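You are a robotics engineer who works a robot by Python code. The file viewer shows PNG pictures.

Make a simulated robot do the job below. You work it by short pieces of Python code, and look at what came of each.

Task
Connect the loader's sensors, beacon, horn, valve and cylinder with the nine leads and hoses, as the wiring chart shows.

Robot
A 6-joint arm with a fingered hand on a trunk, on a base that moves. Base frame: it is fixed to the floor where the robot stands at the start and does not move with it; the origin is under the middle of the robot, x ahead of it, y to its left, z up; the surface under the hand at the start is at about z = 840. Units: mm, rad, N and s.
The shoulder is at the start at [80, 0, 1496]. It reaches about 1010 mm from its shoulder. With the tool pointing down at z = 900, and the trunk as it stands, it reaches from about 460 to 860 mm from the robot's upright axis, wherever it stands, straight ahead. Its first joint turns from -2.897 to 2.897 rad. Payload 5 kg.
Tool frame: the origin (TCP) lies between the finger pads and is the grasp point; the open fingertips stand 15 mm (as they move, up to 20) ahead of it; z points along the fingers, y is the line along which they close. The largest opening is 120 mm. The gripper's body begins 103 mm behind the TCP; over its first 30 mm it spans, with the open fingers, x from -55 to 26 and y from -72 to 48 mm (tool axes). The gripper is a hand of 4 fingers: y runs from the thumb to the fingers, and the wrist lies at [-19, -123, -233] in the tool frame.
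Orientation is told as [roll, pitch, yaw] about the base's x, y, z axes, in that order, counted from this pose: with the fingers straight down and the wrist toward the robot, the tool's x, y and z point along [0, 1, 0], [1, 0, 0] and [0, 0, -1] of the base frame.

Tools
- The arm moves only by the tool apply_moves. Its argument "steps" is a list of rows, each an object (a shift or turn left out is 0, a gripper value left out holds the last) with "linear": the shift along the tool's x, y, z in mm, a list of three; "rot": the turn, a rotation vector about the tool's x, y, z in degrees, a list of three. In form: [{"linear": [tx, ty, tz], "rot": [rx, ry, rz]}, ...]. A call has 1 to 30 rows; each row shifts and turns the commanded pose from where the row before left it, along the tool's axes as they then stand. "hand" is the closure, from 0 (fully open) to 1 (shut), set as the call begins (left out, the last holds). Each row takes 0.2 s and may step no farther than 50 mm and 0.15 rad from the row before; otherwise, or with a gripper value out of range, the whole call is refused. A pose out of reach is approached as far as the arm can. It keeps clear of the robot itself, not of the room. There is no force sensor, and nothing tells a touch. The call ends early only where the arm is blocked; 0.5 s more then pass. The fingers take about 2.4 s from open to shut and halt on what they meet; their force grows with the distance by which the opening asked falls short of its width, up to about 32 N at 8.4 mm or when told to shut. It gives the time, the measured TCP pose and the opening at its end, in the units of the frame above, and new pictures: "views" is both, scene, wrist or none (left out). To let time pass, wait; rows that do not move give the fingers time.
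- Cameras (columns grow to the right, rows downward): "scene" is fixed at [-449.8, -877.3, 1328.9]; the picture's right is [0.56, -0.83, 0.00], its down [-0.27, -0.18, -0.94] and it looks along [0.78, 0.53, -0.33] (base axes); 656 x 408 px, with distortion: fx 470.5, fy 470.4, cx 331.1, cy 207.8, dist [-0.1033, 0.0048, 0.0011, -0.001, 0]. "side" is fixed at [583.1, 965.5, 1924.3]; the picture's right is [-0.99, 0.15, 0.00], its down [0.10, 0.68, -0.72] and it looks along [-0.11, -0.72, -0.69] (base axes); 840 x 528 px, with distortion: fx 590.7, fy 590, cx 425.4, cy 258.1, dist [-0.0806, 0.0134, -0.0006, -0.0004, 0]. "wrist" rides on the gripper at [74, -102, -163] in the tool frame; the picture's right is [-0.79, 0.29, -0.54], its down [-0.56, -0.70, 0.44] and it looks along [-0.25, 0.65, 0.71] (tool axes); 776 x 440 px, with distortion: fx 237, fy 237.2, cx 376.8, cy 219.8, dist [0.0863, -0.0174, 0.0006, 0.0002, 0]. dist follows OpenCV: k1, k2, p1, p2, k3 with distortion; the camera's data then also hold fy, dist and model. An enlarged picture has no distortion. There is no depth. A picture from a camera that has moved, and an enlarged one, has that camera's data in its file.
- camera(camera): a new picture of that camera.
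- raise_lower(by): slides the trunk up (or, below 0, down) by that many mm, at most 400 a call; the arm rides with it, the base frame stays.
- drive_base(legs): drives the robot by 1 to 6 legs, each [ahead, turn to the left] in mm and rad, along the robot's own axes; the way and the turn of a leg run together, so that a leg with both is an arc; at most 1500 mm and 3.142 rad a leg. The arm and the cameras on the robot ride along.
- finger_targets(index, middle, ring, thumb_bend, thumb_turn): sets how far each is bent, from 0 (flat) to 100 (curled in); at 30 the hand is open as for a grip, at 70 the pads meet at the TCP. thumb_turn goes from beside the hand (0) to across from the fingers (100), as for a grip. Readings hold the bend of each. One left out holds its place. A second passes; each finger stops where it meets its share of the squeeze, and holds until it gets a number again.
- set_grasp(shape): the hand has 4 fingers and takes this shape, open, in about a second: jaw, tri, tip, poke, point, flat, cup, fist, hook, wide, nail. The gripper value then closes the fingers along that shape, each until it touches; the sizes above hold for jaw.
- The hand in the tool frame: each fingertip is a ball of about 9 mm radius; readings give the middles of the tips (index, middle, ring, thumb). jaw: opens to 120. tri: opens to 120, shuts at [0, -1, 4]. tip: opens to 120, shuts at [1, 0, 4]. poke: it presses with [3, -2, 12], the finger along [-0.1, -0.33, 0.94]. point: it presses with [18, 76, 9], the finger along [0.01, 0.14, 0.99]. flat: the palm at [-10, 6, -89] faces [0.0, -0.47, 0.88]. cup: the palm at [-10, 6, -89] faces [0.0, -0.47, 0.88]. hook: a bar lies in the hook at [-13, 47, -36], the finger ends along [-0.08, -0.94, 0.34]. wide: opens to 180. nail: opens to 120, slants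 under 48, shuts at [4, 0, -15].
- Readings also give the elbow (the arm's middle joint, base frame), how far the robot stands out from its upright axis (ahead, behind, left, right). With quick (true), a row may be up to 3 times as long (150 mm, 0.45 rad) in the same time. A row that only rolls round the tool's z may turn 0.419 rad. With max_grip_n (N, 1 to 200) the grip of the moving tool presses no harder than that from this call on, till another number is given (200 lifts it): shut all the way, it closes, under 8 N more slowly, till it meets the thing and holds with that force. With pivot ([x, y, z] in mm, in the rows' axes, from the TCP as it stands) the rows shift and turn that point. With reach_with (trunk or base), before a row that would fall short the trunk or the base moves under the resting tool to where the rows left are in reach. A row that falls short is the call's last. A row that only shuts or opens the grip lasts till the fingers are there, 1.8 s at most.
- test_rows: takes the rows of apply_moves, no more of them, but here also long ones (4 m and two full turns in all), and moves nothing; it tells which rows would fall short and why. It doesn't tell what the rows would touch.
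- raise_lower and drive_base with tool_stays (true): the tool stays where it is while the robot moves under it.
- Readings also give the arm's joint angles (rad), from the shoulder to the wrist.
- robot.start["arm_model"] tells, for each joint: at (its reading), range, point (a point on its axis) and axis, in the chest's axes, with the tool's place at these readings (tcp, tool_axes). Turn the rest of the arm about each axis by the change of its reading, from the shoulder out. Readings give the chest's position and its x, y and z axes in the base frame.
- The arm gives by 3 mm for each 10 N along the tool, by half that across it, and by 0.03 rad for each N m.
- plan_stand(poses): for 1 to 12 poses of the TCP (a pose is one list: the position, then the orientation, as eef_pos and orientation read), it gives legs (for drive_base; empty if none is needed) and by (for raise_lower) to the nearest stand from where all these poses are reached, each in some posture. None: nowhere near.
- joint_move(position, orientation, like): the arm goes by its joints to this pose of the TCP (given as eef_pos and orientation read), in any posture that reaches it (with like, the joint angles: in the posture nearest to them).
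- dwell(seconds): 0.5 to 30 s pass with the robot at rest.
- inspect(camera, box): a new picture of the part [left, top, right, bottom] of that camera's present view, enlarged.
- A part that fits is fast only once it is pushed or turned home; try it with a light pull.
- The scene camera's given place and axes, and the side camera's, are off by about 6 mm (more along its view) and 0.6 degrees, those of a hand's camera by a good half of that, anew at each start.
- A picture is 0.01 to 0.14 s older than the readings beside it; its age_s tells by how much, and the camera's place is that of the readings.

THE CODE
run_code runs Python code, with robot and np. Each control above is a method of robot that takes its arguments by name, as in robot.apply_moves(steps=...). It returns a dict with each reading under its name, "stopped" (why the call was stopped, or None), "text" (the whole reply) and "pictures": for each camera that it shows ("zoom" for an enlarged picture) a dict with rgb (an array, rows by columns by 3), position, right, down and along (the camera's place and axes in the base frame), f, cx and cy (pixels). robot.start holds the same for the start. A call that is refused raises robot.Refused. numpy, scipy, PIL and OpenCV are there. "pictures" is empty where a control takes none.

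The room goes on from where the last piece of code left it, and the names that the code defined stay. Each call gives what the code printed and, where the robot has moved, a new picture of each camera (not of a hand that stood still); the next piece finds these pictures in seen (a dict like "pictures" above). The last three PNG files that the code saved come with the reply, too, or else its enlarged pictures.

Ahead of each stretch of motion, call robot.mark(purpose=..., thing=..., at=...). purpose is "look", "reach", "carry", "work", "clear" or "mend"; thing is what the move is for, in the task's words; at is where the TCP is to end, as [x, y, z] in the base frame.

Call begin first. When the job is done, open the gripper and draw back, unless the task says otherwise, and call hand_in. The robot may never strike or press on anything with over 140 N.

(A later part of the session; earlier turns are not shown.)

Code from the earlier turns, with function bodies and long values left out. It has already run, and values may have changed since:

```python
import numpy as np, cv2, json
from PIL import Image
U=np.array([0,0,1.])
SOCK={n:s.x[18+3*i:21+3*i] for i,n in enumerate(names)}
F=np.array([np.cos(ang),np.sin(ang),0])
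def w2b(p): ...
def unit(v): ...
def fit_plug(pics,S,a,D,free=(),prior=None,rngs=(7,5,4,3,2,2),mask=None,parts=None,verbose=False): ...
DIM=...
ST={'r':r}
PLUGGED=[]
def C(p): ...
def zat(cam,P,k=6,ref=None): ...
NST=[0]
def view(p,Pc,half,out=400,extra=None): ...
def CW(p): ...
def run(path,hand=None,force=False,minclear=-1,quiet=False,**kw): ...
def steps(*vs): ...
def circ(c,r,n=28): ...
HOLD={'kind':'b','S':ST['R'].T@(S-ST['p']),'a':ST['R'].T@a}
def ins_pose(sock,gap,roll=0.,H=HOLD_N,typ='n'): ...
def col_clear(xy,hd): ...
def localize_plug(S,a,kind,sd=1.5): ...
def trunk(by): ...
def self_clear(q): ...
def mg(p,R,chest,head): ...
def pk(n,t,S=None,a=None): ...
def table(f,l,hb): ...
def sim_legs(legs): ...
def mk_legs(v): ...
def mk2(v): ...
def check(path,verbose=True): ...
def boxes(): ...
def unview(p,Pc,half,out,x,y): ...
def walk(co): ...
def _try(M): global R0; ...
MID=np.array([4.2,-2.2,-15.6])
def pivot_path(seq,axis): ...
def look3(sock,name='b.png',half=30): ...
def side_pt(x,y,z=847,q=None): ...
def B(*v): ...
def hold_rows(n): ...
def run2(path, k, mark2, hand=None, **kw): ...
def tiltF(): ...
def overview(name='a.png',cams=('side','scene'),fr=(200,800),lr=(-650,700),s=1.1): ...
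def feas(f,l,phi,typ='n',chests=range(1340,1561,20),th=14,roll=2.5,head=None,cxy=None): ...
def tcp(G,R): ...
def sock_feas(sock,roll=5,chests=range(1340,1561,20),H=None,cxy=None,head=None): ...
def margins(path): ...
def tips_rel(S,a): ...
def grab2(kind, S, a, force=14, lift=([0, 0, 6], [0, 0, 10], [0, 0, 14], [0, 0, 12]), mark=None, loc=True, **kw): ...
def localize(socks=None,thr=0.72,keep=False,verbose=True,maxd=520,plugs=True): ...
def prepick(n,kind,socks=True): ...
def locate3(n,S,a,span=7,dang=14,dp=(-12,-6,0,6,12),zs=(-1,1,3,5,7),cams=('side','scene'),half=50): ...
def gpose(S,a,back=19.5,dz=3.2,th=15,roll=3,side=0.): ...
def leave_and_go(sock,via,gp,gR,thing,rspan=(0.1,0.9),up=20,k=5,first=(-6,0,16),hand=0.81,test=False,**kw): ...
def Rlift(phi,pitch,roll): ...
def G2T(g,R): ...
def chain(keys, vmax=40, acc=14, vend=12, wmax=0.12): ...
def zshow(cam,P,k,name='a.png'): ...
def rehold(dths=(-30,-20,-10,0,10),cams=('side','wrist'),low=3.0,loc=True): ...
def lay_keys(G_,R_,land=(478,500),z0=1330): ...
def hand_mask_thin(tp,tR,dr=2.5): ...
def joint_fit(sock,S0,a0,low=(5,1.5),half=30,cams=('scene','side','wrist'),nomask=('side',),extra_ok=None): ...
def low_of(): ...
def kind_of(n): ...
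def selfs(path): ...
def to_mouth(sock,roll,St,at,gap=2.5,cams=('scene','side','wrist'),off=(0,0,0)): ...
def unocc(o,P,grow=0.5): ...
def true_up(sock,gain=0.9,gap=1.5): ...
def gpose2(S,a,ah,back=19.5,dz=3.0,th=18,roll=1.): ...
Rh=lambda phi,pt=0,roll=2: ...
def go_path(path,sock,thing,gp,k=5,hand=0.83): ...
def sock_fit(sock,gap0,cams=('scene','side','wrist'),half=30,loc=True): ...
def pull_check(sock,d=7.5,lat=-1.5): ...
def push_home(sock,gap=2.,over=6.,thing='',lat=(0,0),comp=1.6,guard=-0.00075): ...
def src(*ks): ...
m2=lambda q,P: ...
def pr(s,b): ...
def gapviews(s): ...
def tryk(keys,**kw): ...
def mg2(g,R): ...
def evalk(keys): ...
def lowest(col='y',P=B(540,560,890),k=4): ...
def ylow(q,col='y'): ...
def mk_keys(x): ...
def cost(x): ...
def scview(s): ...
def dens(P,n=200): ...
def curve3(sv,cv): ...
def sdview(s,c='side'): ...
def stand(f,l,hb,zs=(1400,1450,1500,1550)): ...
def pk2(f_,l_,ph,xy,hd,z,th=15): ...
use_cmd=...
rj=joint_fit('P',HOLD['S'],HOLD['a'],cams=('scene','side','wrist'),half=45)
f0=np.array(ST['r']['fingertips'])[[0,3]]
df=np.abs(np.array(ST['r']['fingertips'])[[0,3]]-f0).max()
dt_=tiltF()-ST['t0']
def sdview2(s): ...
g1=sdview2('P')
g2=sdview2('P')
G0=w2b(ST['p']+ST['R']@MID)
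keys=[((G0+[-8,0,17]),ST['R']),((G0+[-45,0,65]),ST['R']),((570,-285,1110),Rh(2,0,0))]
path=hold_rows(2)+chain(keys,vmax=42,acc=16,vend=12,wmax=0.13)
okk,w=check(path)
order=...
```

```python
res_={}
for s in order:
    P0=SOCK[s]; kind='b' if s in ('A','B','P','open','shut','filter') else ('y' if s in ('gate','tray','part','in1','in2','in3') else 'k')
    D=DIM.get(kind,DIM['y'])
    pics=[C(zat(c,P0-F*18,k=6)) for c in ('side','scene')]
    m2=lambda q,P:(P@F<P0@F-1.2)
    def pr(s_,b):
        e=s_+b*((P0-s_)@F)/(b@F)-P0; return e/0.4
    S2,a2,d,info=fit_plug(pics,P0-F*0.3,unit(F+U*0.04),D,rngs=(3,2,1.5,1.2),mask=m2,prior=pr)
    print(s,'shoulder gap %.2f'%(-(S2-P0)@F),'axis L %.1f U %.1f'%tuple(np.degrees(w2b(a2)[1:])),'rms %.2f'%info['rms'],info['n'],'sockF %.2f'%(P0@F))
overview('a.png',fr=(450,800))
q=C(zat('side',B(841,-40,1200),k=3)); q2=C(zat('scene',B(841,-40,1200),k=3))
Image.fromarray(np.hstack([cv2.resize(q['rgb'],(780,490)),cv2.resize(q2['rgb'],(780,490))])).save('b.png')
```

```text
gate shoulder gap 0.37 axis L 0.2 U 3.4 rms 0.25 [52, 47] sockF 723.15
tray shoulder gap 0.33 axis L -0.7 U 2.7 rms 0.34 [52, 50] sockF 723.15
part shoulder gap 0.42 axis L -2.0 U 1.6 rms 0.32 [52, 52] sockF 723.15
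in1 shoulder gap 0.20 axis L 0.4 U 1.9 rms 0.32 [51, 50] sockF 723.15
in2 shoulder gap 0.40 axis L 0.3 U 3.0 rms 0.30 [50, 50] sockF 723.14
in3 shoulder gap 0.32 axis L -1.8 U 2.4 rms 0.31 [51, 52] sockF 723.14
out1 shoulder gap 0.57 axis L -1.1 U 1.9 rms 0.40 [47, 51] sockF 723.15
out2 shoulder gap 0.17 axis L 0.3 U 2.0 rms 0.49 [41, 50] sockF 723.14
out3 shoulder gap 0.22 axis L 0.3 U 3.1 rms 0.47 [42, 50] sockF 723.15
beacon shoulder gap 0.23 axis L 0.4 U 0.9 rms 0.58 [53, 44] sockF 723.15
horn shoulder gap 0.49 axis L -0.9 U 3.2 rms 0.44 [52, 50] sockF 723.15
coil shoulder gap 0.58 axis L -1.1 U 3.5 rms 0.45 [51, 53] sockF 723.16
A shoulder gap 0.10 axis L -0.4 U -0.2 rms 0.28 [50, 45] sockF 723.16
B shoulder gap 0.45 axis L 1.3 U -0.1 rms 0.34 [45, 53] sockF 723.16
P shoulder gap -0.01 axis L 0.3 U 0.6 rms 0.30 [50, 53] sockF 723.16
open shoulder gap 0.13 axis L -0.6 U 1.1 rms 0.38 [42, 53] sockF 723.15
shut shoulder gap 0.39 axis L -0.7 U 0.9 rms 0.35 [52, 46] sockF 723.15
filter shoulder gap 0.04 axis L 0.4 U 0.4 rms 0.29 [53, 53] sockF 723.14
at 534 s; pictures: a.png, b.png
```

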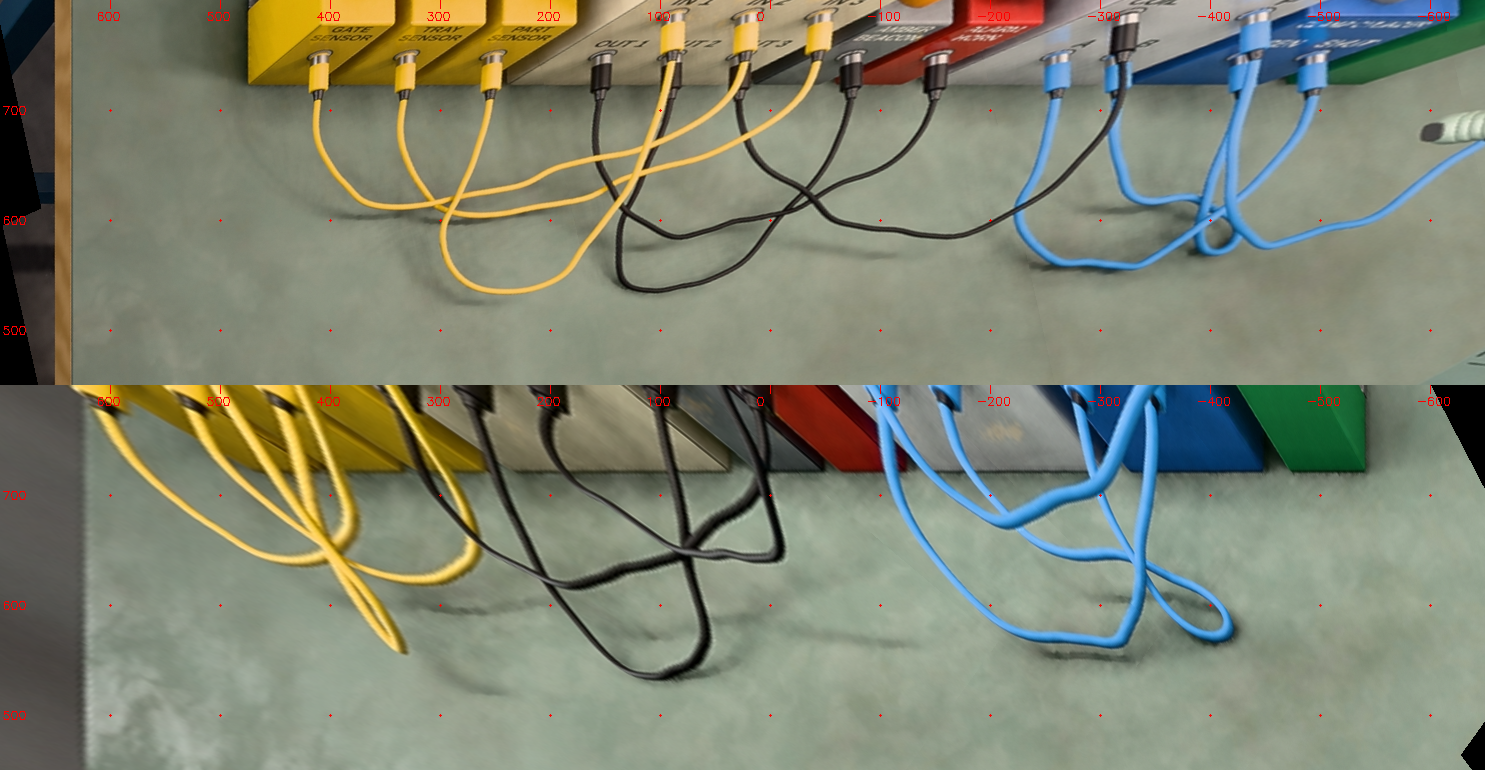

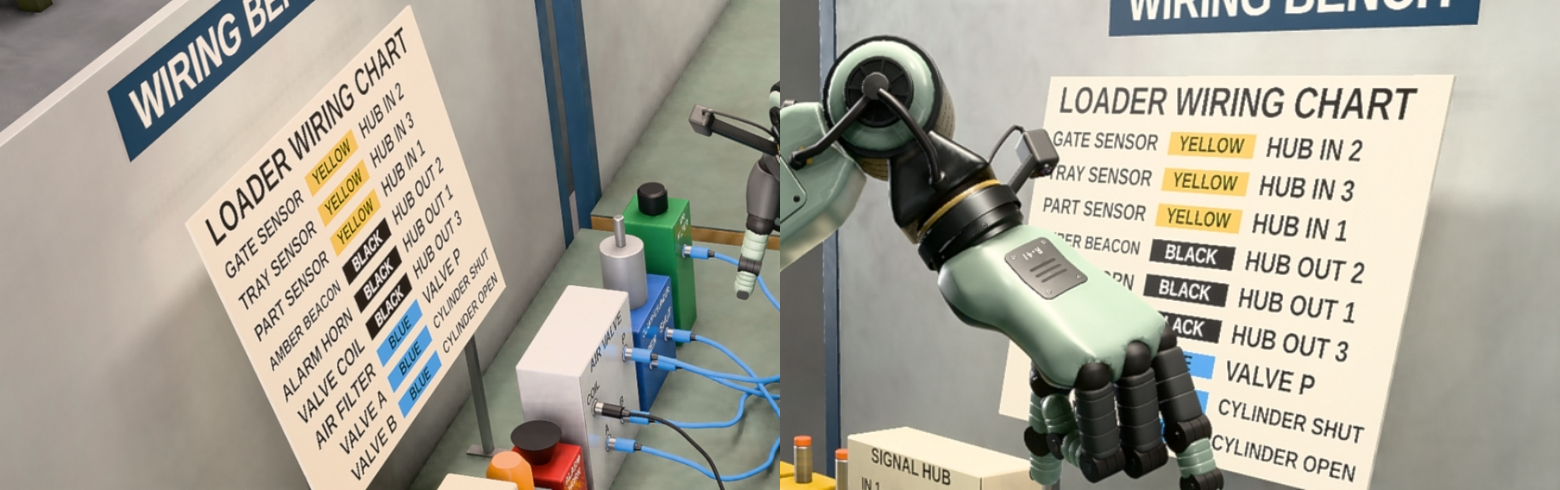

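Request:
hand_in()

```text
Handed in.
```

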